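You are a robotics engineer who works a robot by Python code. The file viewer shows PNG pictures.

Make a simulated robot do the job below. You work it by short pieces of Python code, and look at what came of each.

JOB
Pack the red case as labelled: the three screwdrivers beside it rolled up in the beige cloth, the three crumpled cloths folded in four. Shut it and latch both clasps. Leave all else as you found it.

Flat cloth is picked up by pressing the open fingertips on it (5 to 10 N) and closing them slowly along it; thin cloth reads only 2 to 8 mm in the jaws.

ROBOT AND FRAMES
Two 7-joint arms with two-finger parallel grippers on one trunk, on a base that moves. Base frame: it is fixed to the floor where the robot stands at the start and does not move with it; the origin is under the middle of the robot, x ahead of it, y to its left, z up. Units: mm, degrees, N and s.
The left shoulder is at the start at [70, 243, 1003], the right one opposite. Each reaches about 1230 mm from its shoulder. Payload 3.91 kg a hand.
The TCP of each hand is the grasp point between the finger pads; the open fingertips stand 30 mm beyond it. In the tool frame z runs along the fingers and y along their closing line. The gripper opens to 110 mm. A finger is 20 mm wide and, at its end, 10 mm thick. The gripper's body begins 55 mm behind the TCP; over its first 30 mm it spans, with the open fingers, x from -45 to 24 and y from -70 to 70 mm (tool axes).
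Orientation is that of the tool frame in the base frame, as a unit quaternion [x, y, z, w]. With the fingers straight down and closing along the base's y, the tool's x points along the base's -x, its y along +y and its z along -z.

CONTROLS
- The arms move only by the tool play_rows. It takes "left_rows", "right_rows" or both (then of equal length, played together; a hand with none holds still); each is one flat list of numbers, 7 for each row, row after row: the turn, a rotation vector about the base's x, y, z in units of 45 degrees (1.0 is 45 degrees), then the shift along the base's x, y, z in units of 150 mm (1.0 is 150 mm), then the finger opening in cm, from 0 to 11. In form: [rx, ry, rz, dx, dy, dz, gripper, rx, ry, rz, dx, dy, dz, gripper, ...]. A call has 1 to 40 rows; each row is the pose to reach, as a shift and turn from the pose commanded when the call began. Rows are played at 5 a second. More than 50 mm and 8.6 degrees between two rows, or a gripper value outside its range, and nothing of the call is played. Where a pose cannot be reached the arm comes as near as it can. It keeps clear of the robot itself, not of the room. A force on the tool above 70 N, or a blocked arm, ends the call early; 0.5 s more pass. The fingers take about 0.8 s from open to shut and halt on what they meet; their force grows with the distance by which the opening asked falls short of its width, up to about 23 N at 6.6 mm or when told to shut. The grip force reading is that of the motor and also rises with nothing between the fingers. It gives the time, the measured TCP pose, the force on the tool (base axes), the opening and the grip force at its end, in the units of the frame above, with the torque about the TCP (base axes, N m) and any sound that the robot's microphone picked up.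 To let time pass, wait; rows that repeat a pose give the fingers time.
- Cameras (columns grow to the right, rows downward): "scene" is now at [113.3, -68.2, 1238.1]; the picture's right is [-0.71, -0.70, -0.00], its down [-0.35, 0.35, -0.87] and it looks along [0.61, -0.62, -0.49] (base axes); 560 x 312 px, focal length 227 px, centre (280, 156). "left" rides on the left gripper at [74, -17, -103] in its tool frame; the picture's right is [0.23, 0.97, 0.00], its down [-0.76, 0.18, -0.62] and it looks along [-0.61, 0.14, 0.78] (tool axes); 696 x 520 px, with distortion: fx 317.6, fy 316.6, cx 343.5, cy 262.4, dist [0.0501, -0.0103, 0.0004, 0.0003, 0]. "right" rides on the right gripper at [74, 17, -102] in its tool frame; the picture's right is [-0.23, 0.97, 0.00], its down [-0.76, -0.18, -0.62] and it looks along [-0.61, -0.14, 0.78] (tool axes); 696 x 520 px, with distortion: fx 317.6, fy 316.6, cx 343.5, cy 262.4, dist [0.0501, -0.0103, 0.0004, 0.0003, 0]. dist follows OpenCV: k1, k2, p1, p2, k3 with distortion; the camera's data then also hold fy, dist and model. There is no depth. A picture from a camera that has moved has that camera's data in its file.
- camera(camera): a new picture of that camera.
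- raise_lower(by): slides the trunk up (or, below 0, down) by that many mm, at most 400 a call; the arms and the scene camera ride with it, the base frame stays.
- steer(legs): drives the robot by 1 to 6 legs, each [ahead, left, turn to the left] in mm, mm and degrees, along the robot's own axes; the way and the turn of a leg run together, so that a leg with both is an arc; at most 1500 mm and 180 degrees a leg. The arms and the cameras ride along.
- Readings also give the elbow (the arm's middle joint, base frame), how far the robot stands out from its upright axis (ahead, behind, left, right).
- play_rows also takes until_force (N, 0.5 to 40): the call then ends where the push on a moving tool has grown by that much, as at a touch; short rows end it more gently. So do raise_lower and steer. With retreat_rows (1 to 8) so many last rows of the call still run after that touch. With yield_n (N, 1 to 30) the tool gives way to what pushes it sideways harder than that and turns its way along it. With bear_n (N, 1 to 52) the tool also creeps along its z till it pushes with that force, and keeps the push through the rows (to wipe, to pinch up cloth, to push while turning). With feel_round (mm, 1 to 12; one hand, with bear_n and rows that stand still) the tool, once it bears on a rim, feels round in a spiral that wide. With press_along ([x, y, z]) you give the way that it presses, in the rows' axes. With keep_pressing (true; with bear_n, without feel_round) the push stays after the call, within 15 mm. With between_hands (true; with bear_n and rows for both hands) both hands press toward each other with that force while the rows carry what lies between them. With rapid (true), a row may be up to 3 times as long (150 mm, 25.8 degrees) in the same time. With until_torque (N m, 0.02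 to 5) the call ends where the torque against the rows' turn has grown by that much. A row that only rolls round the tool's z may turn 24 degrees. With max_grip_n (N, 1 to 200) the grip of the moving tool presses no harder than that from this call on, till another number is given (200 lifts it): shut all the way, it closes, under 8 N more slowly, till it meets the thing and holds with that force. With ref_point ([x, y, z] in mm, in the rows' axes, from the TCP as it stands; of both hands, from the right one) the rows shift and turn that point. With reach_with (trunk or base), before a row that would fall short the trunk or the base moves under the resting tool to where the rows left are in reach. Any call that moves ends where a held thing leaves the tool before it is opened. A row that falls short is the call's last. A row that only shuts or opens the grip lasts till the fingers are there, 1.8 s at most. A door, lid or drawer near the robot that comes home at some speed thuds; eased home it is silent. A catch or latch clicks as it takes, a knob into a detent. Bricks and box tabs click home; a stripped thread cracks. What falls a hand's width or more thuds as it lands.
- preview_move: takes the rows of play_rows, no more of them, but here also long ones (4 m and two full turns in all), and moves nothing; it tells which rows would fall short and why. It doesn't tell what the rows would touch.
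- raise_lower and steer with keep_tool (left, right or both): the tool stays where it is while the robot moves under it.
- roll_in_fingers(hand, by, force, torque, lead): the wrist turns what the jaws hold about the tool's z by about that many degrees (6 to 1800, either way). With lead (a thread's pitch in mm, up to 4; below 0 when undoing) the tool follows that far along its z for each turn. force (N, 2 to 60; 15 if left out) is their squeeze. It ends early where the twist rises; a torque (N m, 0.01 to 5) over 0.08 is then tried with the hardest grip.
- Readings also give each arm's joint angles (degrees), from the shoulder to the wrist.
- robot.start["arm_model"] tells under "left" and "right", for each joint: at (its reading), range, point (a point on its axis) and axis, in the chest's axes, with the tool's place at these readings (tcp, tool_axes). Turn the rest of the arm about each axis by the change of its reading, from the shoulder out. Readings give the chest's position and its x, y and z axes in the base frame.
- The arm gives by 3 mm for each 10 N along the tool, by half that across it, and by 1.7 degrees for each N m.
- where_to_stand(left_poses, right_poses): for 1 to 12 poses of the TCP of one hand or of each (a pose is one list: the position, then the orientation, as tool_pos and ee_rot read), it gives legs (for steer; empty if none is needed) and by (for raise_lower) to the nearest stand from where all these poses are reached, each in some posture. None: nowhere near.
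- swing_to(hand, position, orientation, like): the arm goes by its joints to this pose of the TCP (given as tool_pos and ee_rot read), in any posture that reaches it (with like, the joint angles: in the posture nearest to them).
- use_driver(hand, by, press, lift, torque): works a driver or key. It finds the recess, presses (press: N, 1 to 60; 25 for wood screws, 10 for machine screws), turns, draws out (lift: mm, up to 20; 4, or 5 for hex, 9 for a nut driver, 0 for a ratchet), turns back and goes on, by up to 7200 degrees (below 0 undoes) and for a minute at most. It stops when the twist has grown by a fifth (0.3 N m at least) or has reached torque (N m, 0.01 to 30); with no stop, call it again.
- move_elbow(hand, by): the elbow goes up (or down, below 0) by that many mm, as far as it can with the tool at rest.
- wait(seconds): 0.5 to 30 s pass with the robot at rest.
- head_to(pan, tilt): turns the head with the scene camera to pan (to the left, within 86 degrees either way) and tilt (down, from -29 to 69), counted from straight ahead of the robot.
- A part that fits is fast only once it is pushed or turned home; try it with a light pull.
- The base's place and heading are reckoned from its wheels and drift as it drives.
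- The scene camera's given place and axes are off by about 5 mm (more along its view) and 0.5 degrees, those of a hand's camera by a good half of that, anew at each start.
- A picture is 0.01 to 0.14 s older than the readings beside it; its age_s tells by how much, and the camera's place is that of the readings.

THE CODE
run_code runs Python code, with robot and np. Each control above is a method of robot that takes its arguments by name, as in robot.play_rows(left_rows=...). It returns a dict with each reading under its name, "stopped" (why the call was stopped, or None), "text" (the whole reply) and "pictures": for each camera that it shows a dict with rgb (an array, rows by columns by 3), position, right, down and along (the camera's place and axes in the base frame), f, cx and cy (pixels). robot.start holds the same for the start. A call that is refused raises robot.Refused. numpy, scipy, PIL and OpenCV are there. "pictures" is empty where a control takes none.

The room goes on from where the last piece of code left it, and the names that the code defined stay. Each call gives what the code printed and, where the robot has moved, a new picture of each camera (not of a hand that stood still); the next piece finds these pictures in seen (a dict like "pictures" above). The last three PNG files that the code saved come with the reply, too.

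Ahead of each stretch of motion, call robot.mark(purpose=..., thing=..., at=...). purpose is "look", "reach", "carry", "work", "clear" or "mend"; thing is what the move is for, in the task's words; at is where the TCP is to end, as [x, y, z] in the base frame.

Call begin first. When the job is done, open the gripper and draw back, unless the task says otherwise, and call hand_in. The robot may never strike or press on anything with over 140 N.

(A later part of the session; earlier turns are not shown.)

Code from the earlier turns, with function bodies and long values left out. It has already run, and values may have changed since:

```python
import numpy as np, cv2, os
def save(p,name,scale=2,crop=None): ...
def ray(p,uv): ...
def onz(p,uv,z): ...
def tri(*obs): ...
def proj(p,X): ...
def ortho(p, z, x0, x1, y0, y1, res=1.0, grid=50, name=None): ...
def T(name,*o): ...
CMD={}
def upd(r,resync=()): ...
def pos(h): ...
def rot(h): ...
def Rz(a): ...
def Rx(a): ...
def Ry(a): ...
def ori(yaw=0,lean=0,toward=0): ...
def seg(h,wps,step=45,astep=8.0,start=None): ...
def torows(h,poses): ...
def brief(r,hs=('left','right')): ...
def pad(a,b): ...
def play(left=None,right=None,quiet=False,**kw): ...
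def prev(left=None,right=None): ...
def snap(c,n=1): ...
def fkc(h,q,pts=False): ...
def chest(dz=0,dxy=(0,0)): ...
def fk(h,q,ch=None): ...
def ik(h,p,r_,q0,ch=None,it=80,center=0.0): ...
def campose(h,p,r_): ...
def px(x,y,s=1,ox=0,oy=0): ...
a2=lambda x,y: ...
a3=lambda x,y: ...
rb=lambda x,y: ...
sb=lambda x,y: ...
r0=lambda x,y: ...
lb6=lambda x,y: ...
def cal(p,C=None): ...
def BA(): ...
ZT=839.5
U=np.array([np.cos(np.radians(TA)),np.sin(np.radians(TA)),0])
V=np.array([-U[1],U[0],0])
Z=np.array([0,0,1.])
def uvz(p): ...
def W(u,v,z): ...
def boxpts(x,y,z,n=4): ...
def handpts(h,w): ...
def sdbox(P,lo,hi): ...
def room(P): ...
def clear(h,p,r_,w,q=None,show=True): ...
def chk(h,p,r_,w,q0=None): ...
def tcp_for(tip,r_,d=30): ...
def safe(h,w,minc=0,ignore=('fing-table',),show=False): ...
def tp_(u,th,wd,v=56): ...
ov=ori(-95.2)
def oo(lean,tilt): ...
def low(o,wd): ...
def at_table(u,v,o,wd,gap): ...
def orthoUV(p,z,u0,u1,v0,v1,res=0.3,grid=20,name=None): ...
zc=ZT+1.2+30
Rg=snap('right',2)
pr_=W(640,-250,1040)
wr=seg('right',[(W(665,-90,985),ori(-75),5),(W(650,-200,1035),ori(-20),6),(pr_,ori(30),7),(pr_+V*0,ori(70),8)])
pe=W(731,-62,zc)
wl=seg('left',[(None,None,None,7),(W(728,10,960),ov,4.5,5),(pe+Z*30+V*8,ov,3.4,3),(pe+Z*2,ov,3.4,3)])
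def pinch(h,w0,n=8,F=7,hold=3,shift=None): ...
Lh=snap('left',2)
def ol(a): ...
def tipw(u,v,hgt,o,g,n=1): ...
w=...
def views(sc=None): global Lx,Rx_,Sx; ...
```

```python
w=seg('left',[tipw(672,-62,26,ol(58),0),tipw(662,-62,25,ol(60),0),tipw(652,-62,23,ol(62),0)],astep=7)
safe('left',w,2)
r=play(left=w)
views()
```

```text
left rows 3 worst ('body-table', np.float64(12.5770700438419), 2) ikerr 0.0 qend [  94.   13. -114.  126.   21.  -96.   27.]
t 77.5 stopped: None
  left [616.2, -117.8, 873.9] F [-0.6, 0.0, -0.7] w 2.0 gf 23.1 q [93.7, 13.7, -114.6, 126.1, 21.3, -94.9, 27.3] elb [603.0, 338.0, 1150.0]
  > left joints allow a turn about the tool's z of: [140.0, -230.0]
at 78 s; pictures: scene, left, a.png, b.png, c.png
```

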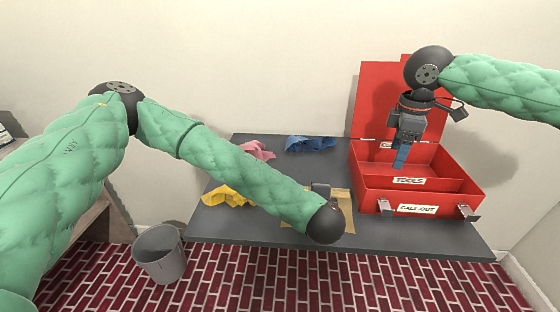

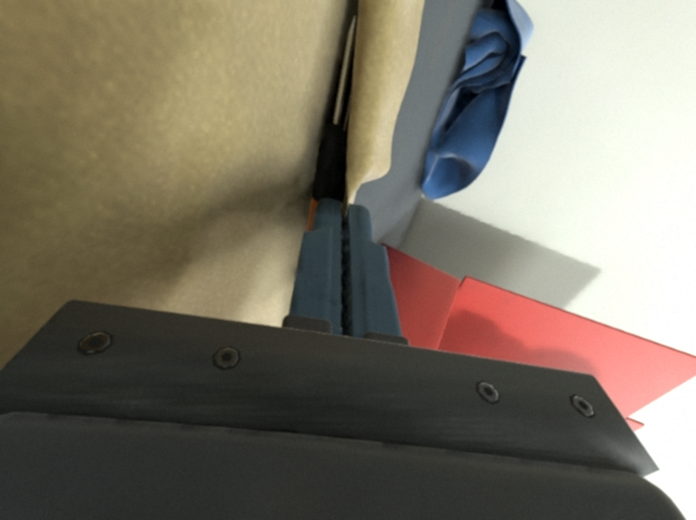

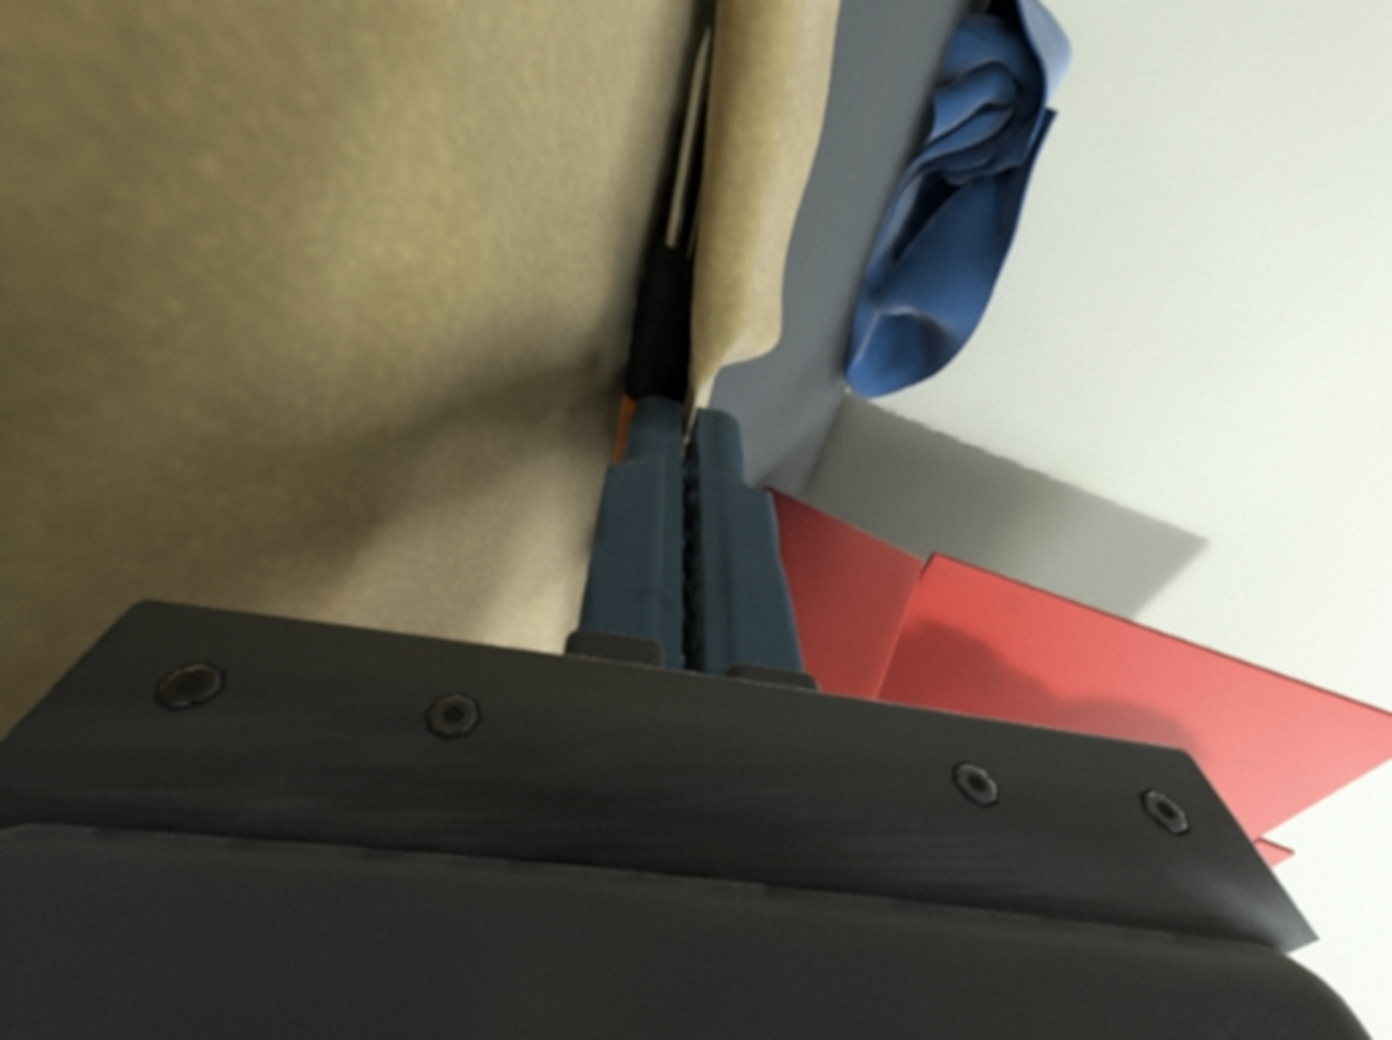

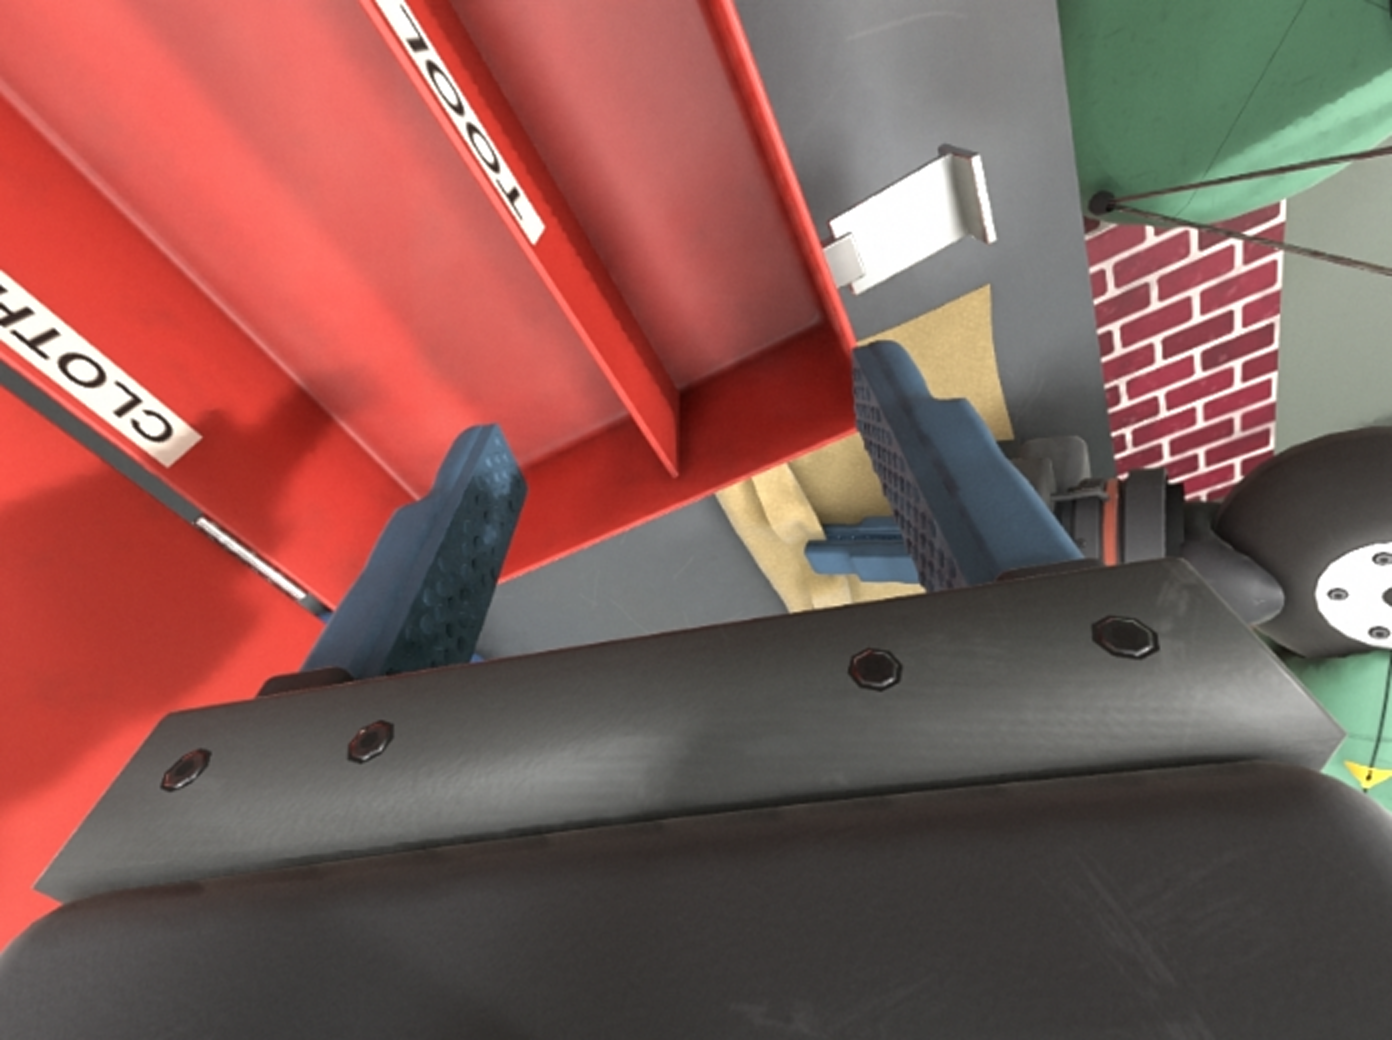

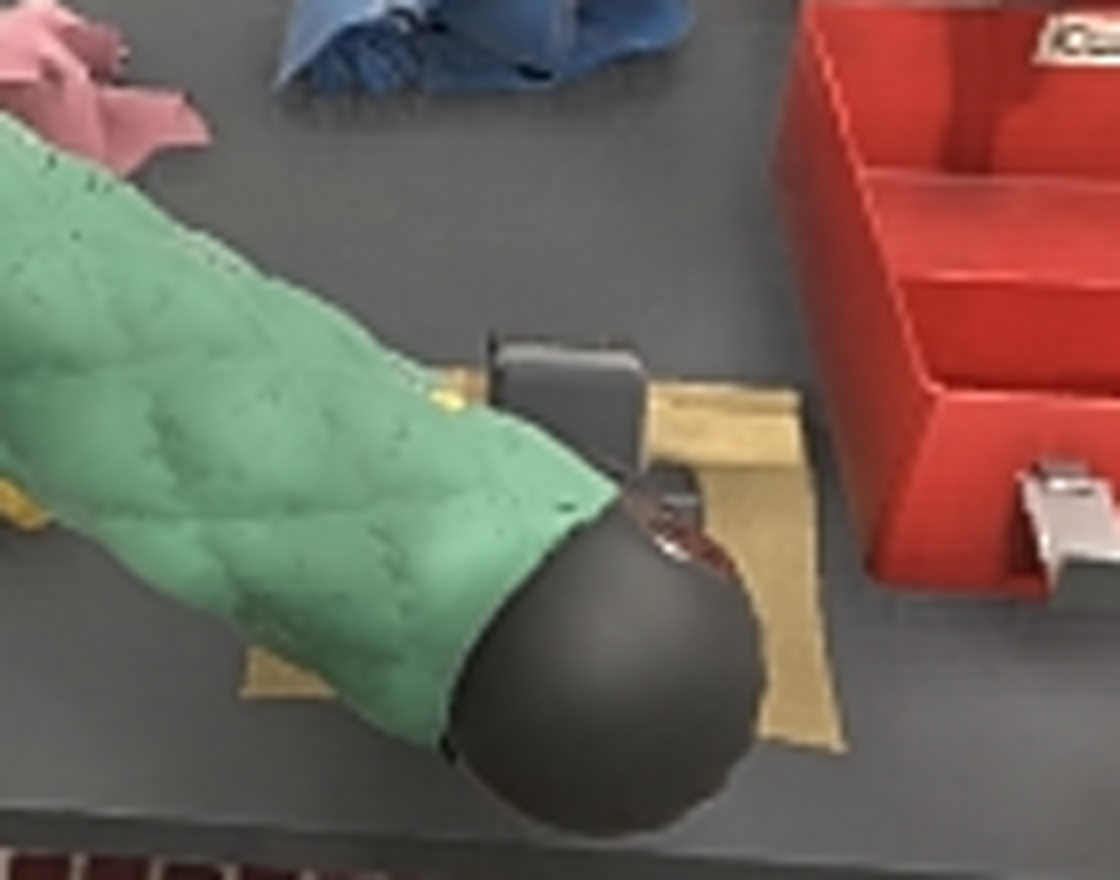

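```python
c=cal(Lx)
print([uvz(onz(c,a2(*uv),ZT+7)).round(1) for uv in((668,245),(708,30),(622,420))])
w=seg('left',[tipw(644,-62,20,ol(60),0),tipw(637,-62,15,ol(56),0)],astep=7)
o=ol(56);up=o.apply([0,1,0]);print(up)
p=w[-1][0]
w+=[(p+up*5,o,1.2),(p+up*11,o,2.4),(p+up*17,o,3.6),(p+up*17,o,3.6)]
safe('left',w,2)
r=play(left=w)
views()
```

```text
[array([646. , -23.5, 846.5]), array([645.6,   9.5, 846.5]), array([640. , -60.5, 846.5])]
[ 0.55689149 -0.0506811   0.82903757]
left rows 6 worst ('body-table', np.float64(13.136551984287053), 0) ikerr 0.3 qend [  94.   15. -111.  126.   29.  -93.   25.]
t 79.5 stopped: None
  left [613.2, -117.9, 882.7] F [-0.6, -0.3, -0.8] w 36.3 gf 0.0 q [93.8, 15.1, -111.2, 126.3, 28.5, -92.5, 24.5] elb [601.0, 350.0, 1152.0]
  > left joints allow a turn about the tool's z of: [150.0, -230.0]
at 80 s; pictures: scene, left, a.png, b.png, c.png
```

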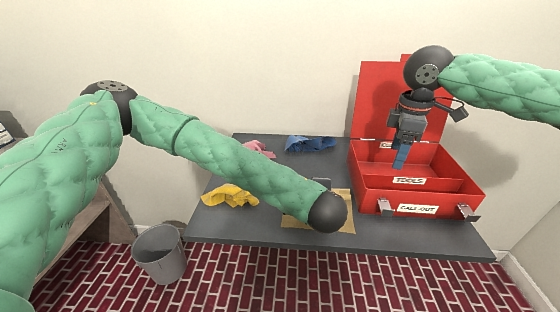

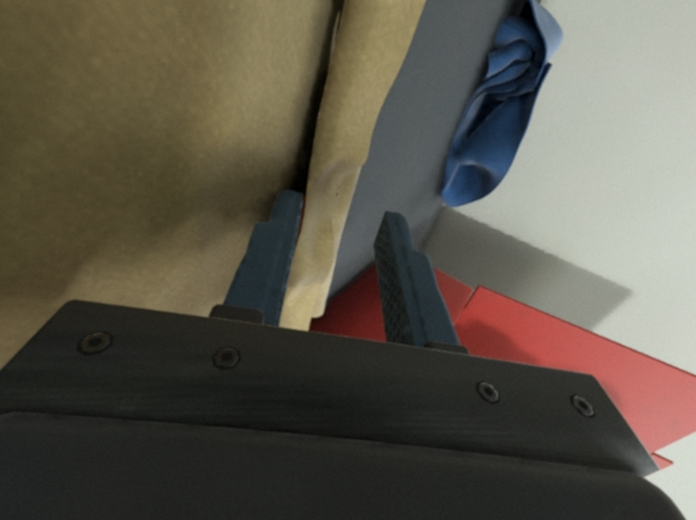

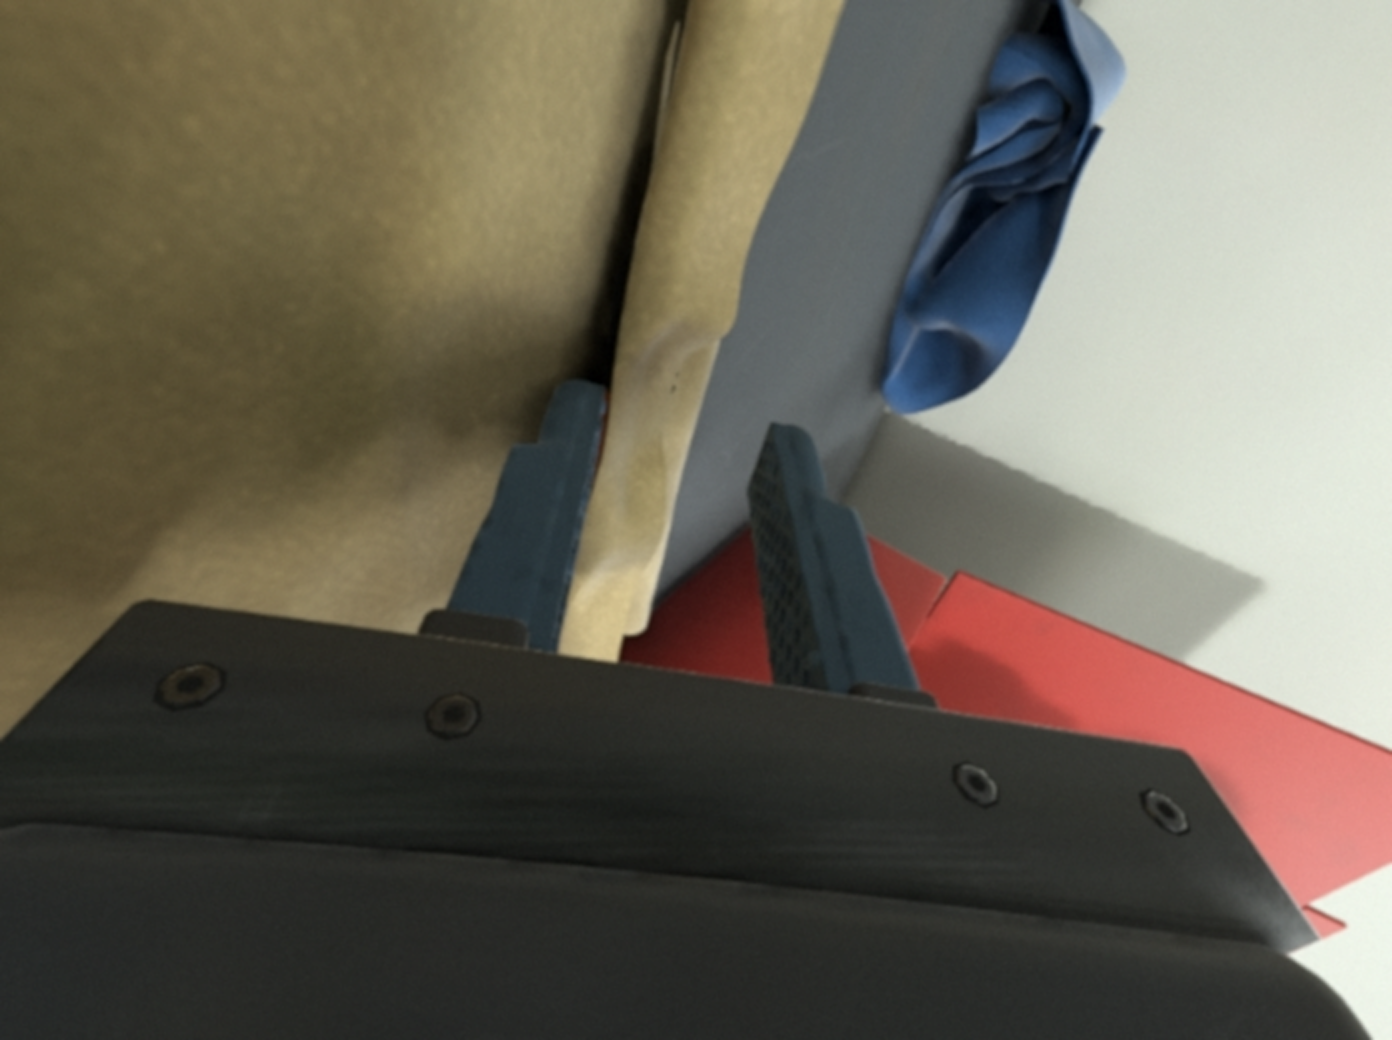

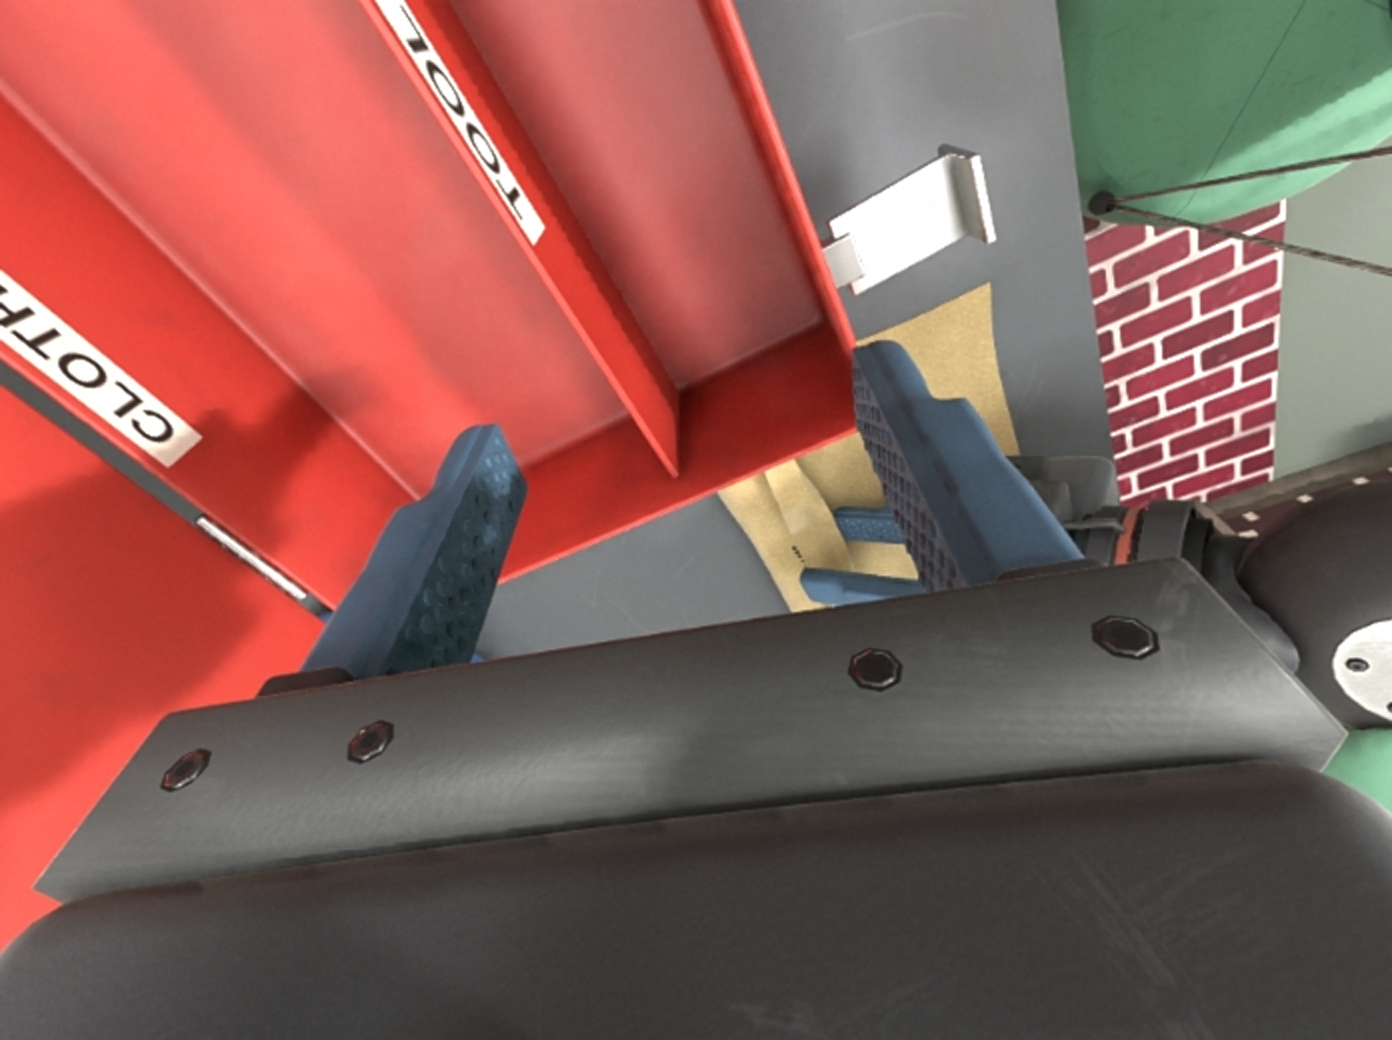

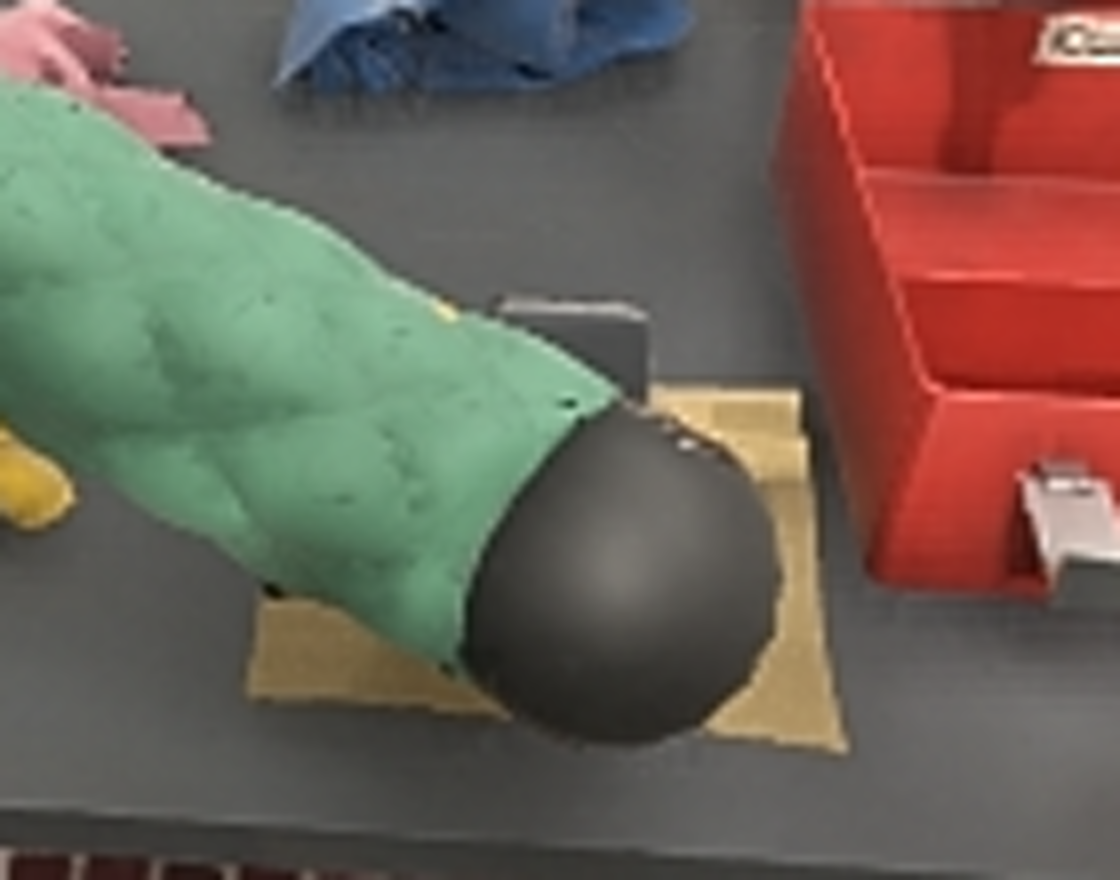

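```python
p=pos('left')
w=seg('left',[(p-U*14+Z*1,ol(56),3.6,1),(p-U*24+Z*12,ol(50),4,1),tipw(645,-62,55,ol(15),6.5),tipw(652,-62,50,ol(0),7)],astep=8)
safe('left',w,2)
robot.mark(purpose="reach",thing="the screwdrivers in the beige cloth",at=[float(v) for v in W(652,-62,zc)])
r=play(left=w)
views()
orthoUV(cal(Lx),ZT+10,500,760,-190,70,0.25,20,'b.png');
```

```text
left rows 9 worst ('body-table', np.float64(27.700468055253737), 0) ikerr 0.0 qend [ 92.  18. -94. 107.  90. -86.  -6.]
t 82.1 stopped: None
  left [643.4, -120.9, 918.0] F [-0.5, -0.1, -0.5] w 70.3 gf 0.2 q [91.4, 18.5, -94.1, 107.1, 90.5, -85.6, -6.8] elb [594.0, 379.0, 1141.0]
  > left joints allow a turn about the tool's z of: [160.0, -180.0]
at 82 s; pictures: scene, left, a.png, c.png, b.png
```

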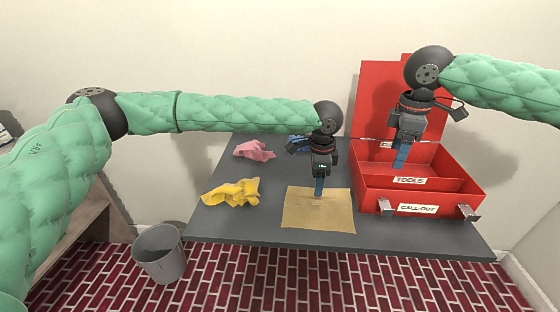

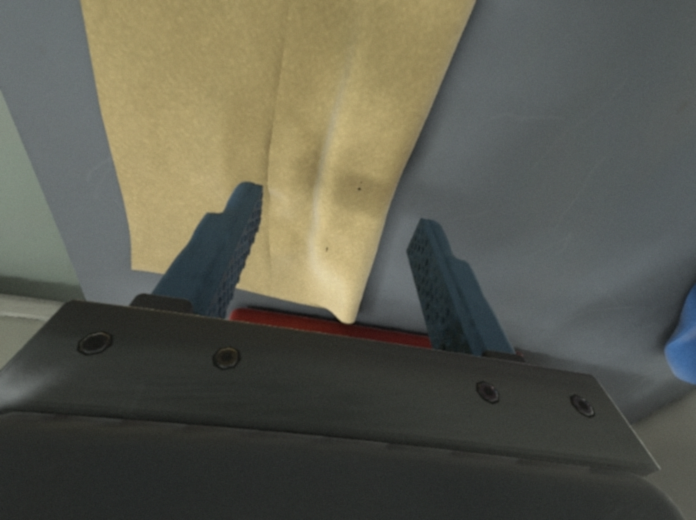

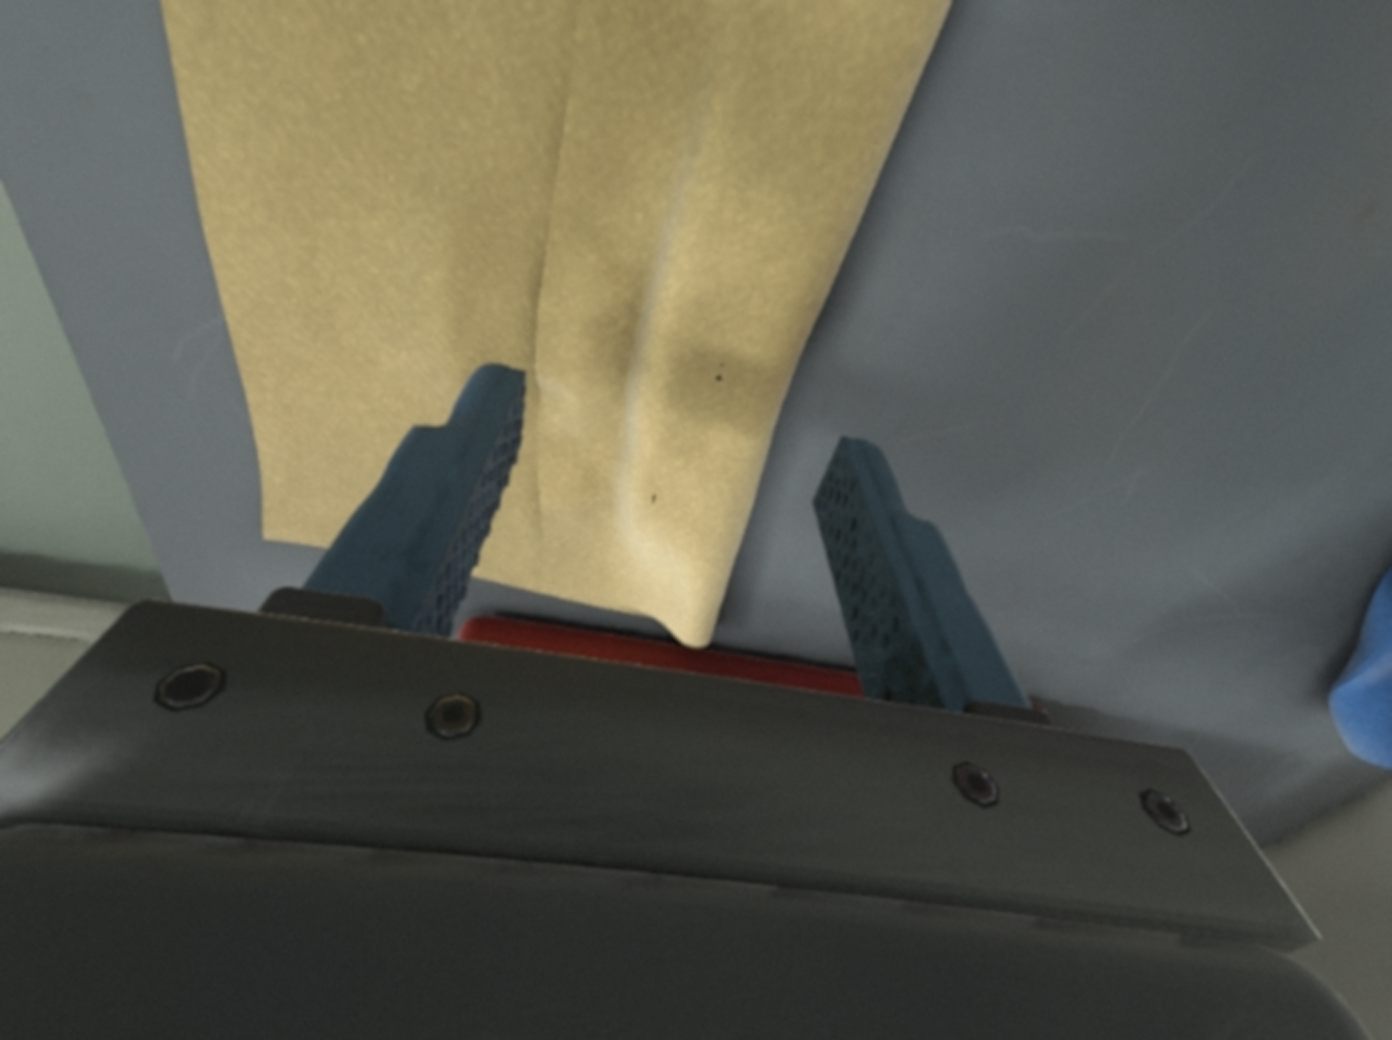

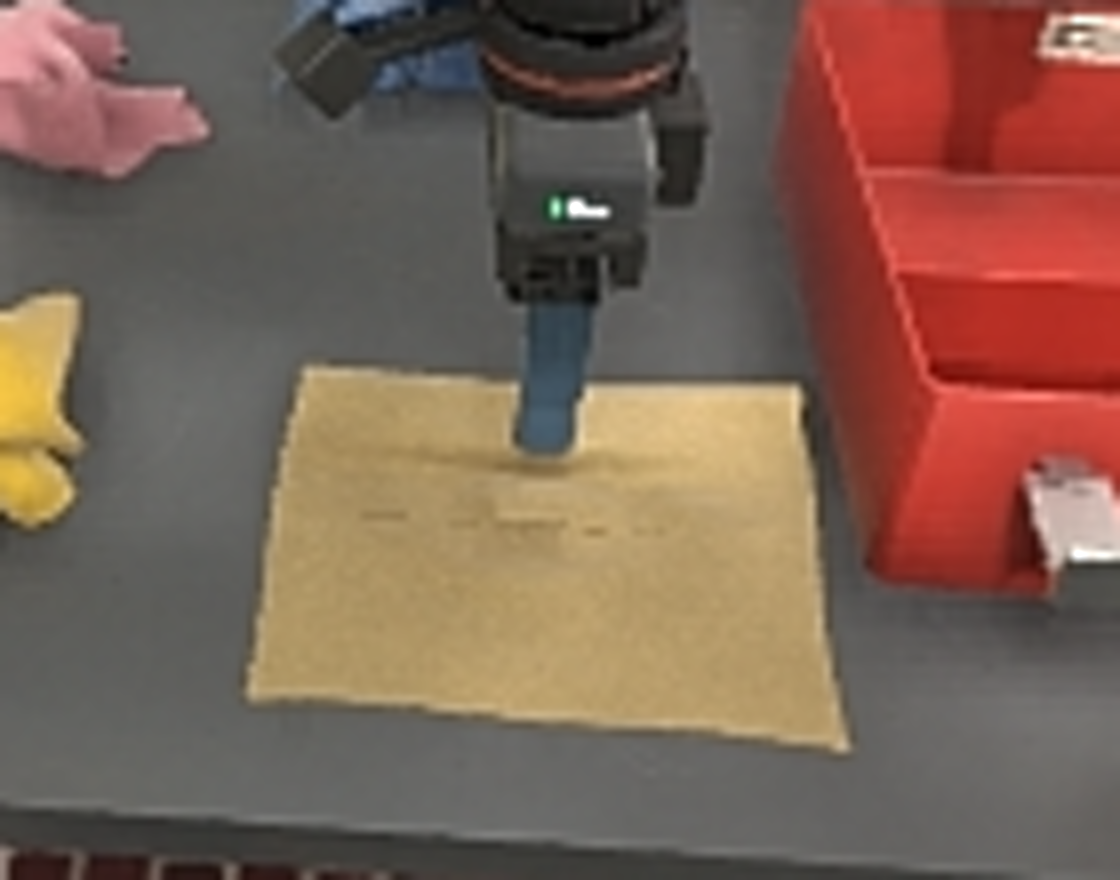

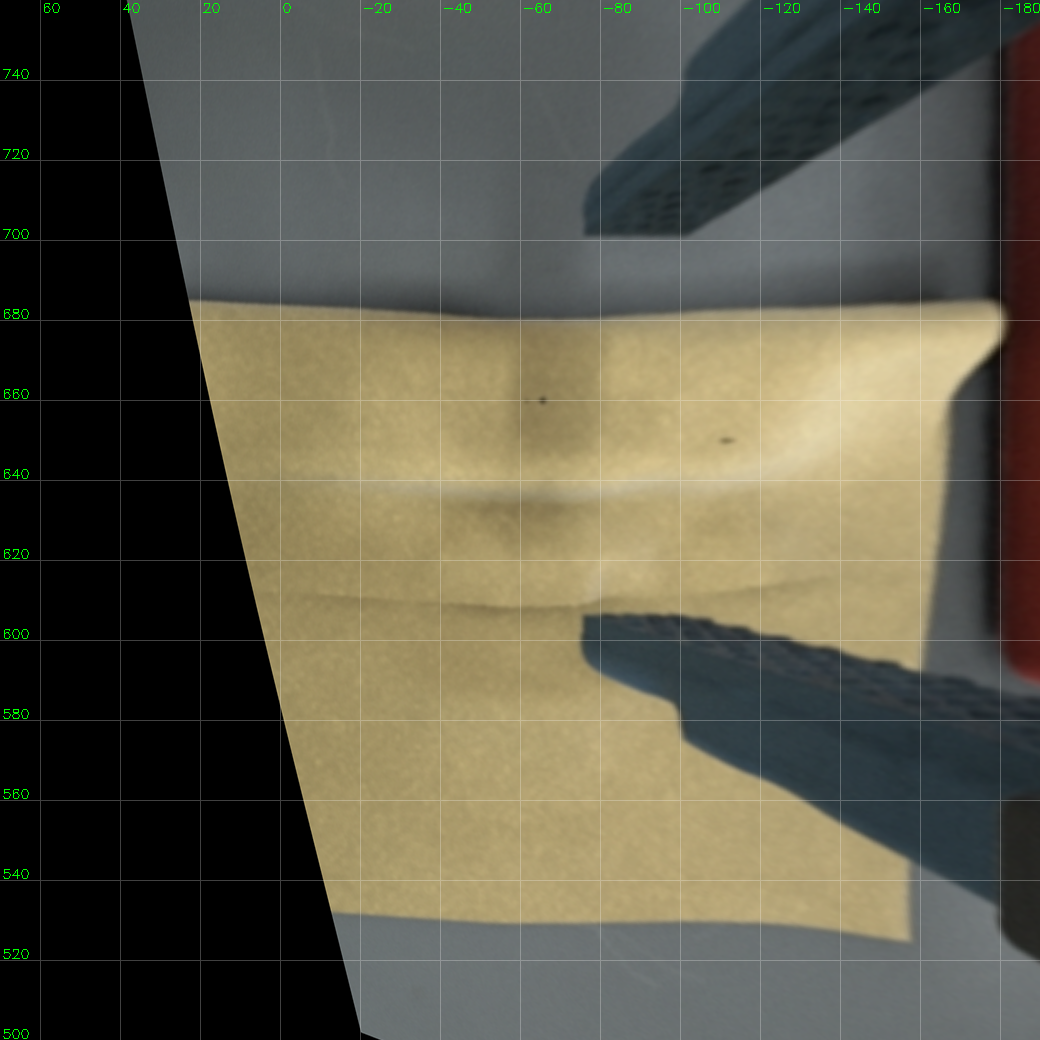

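```python
w=seg('left',[tipw(659,-62,20,ol(0),5.6,2),tipw(659,-62,3.2,ol(0),5.4,3),tipw(658,-62,3.2,ol(0),0,1)])
r=play(left=w,max_grip_n=10)
views()
```

```text
t 83.9 stopped: None
  left [649.2, -121.0, 871.2] F [-1.5, -0.3, 2.5] w 38.9 gf 0.8 q [88.6, 18.1, -96.1, 105.7, 87.3, -84.1, -7.5] elb [595.0, 375.0, 1114.0]
  > left joints allow a turn about the tool's z of: [160.0, -180.0]
at 84 s; pictures: scene, left, a.png, b.png, c.png
```

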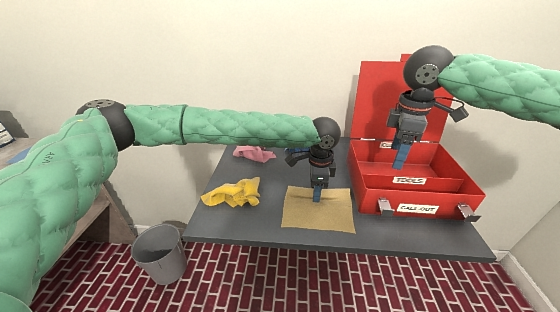

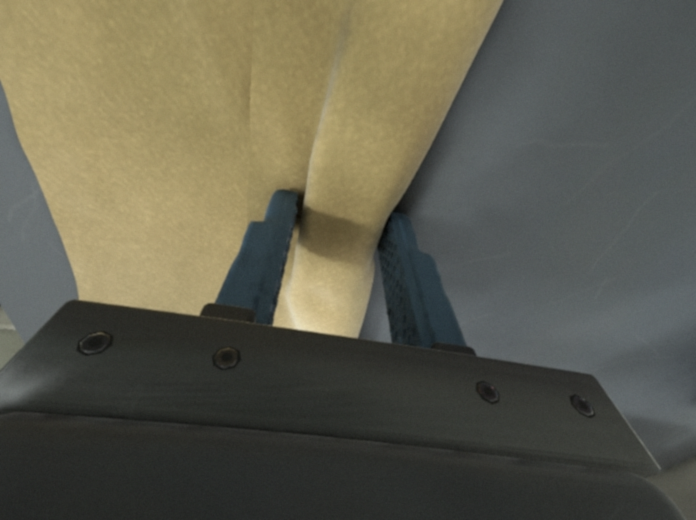

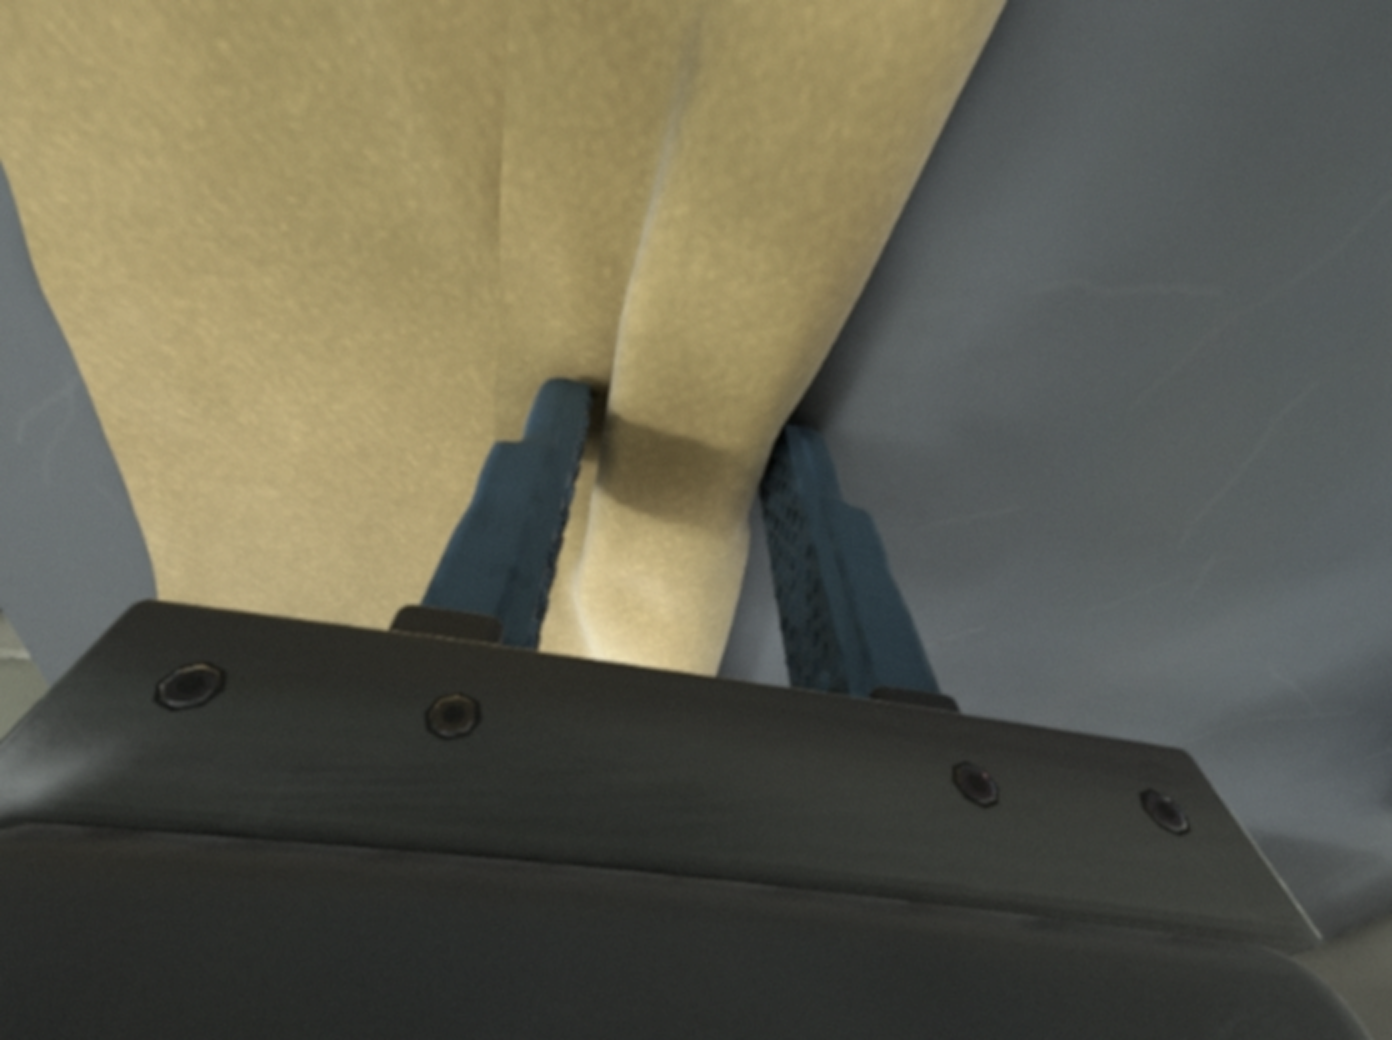

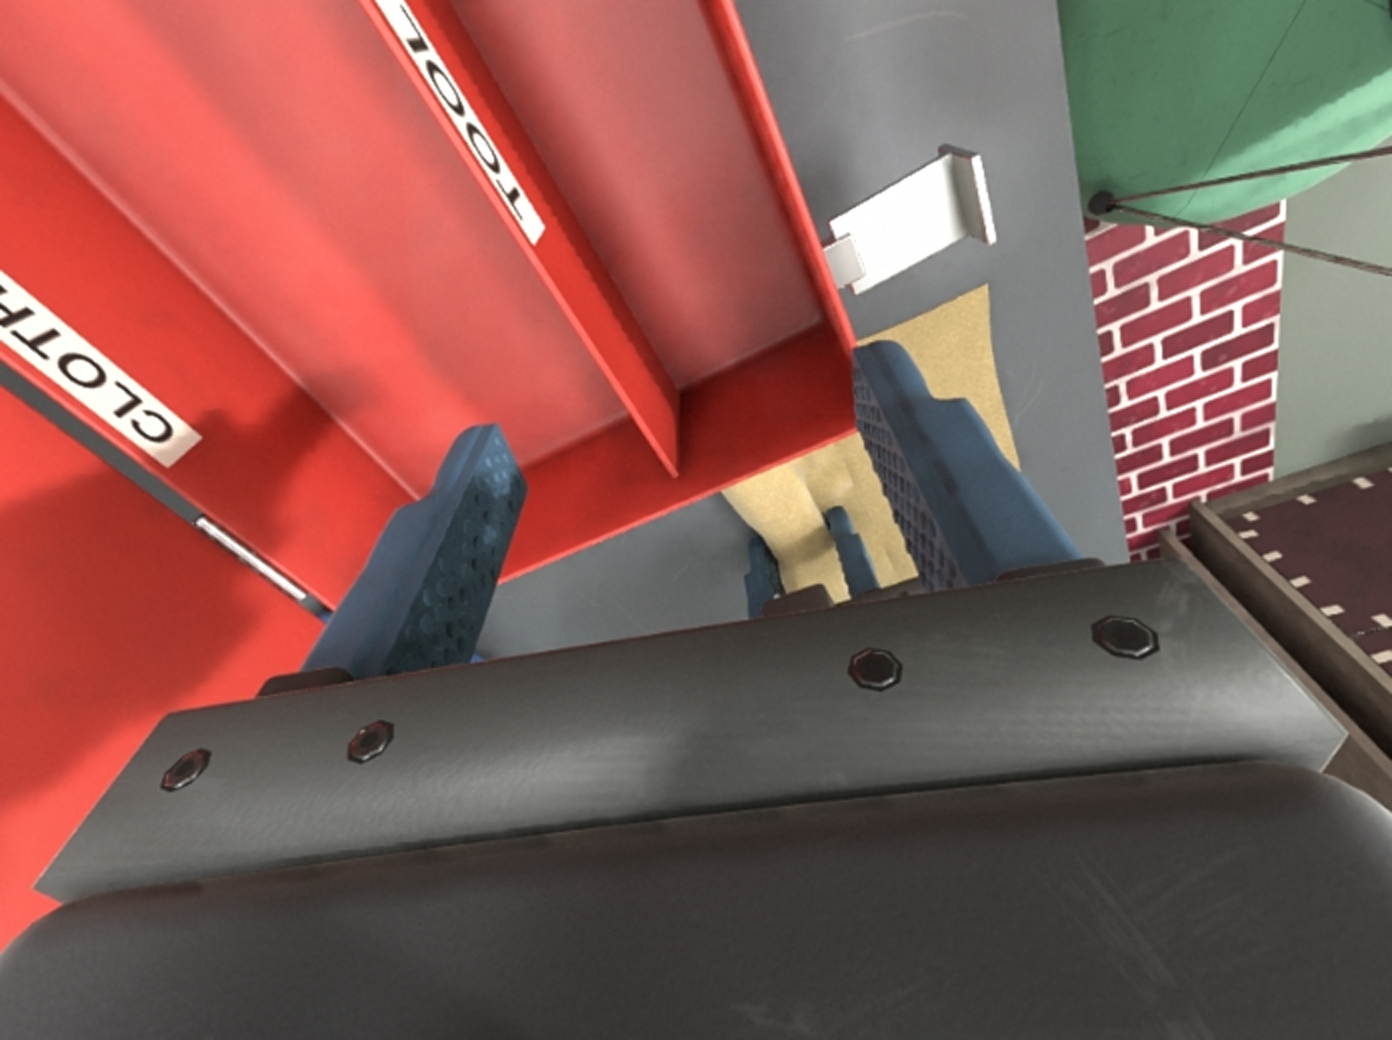

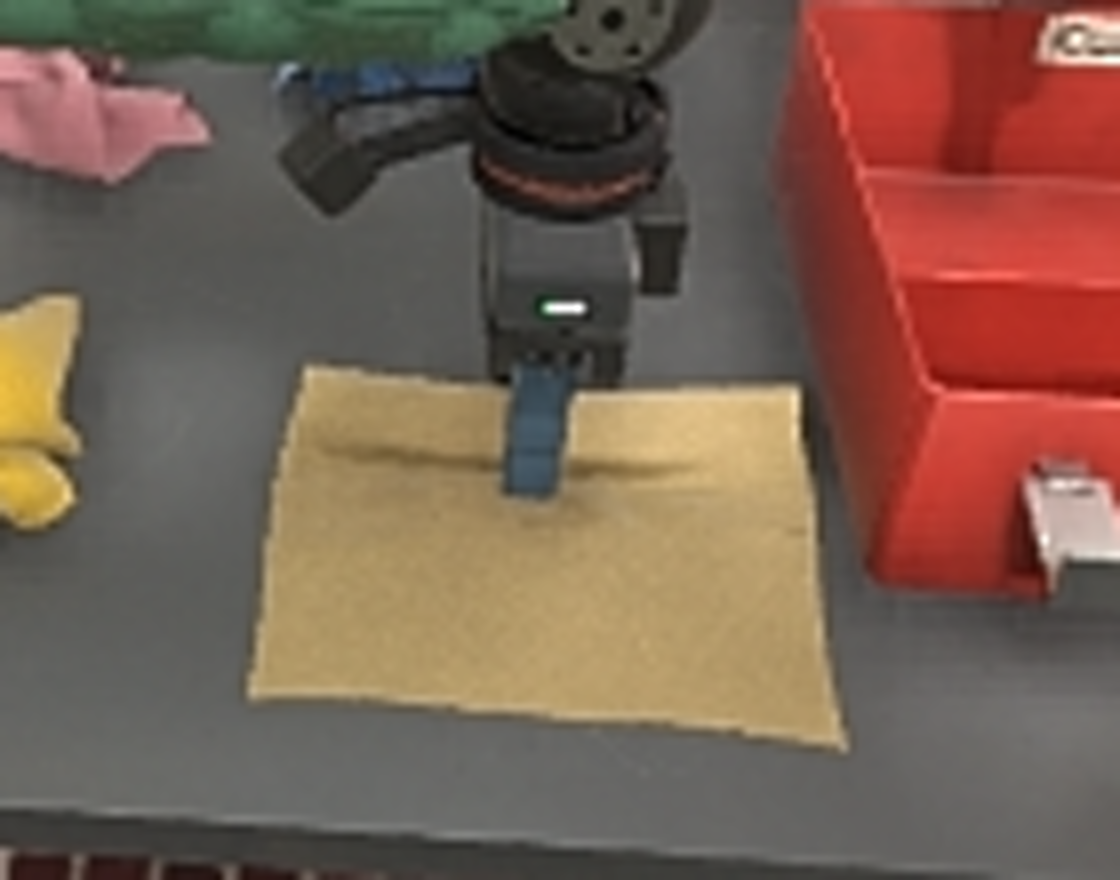

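```python
w=seg('left',[tipw(658,-62,4.2,ol(0),0,3)])
r=play(left=w)
views()
```

```text
t 85.0 stopped: None
  left [649.6, -120.7, 871.4] F [-0.6, 0.1, 0.6] w 20.8 gf 4.0 q [88.5, 18.2, -95.9, 105.7, 87.4, -84.1, -7.6] elb [595.0, 376.0, 1113.0]
  > left joints allow a turn about the tool's z of: [160.0, -180.0]
at 85 s; pictures: scene, left, a.png, b.png, c.png
```

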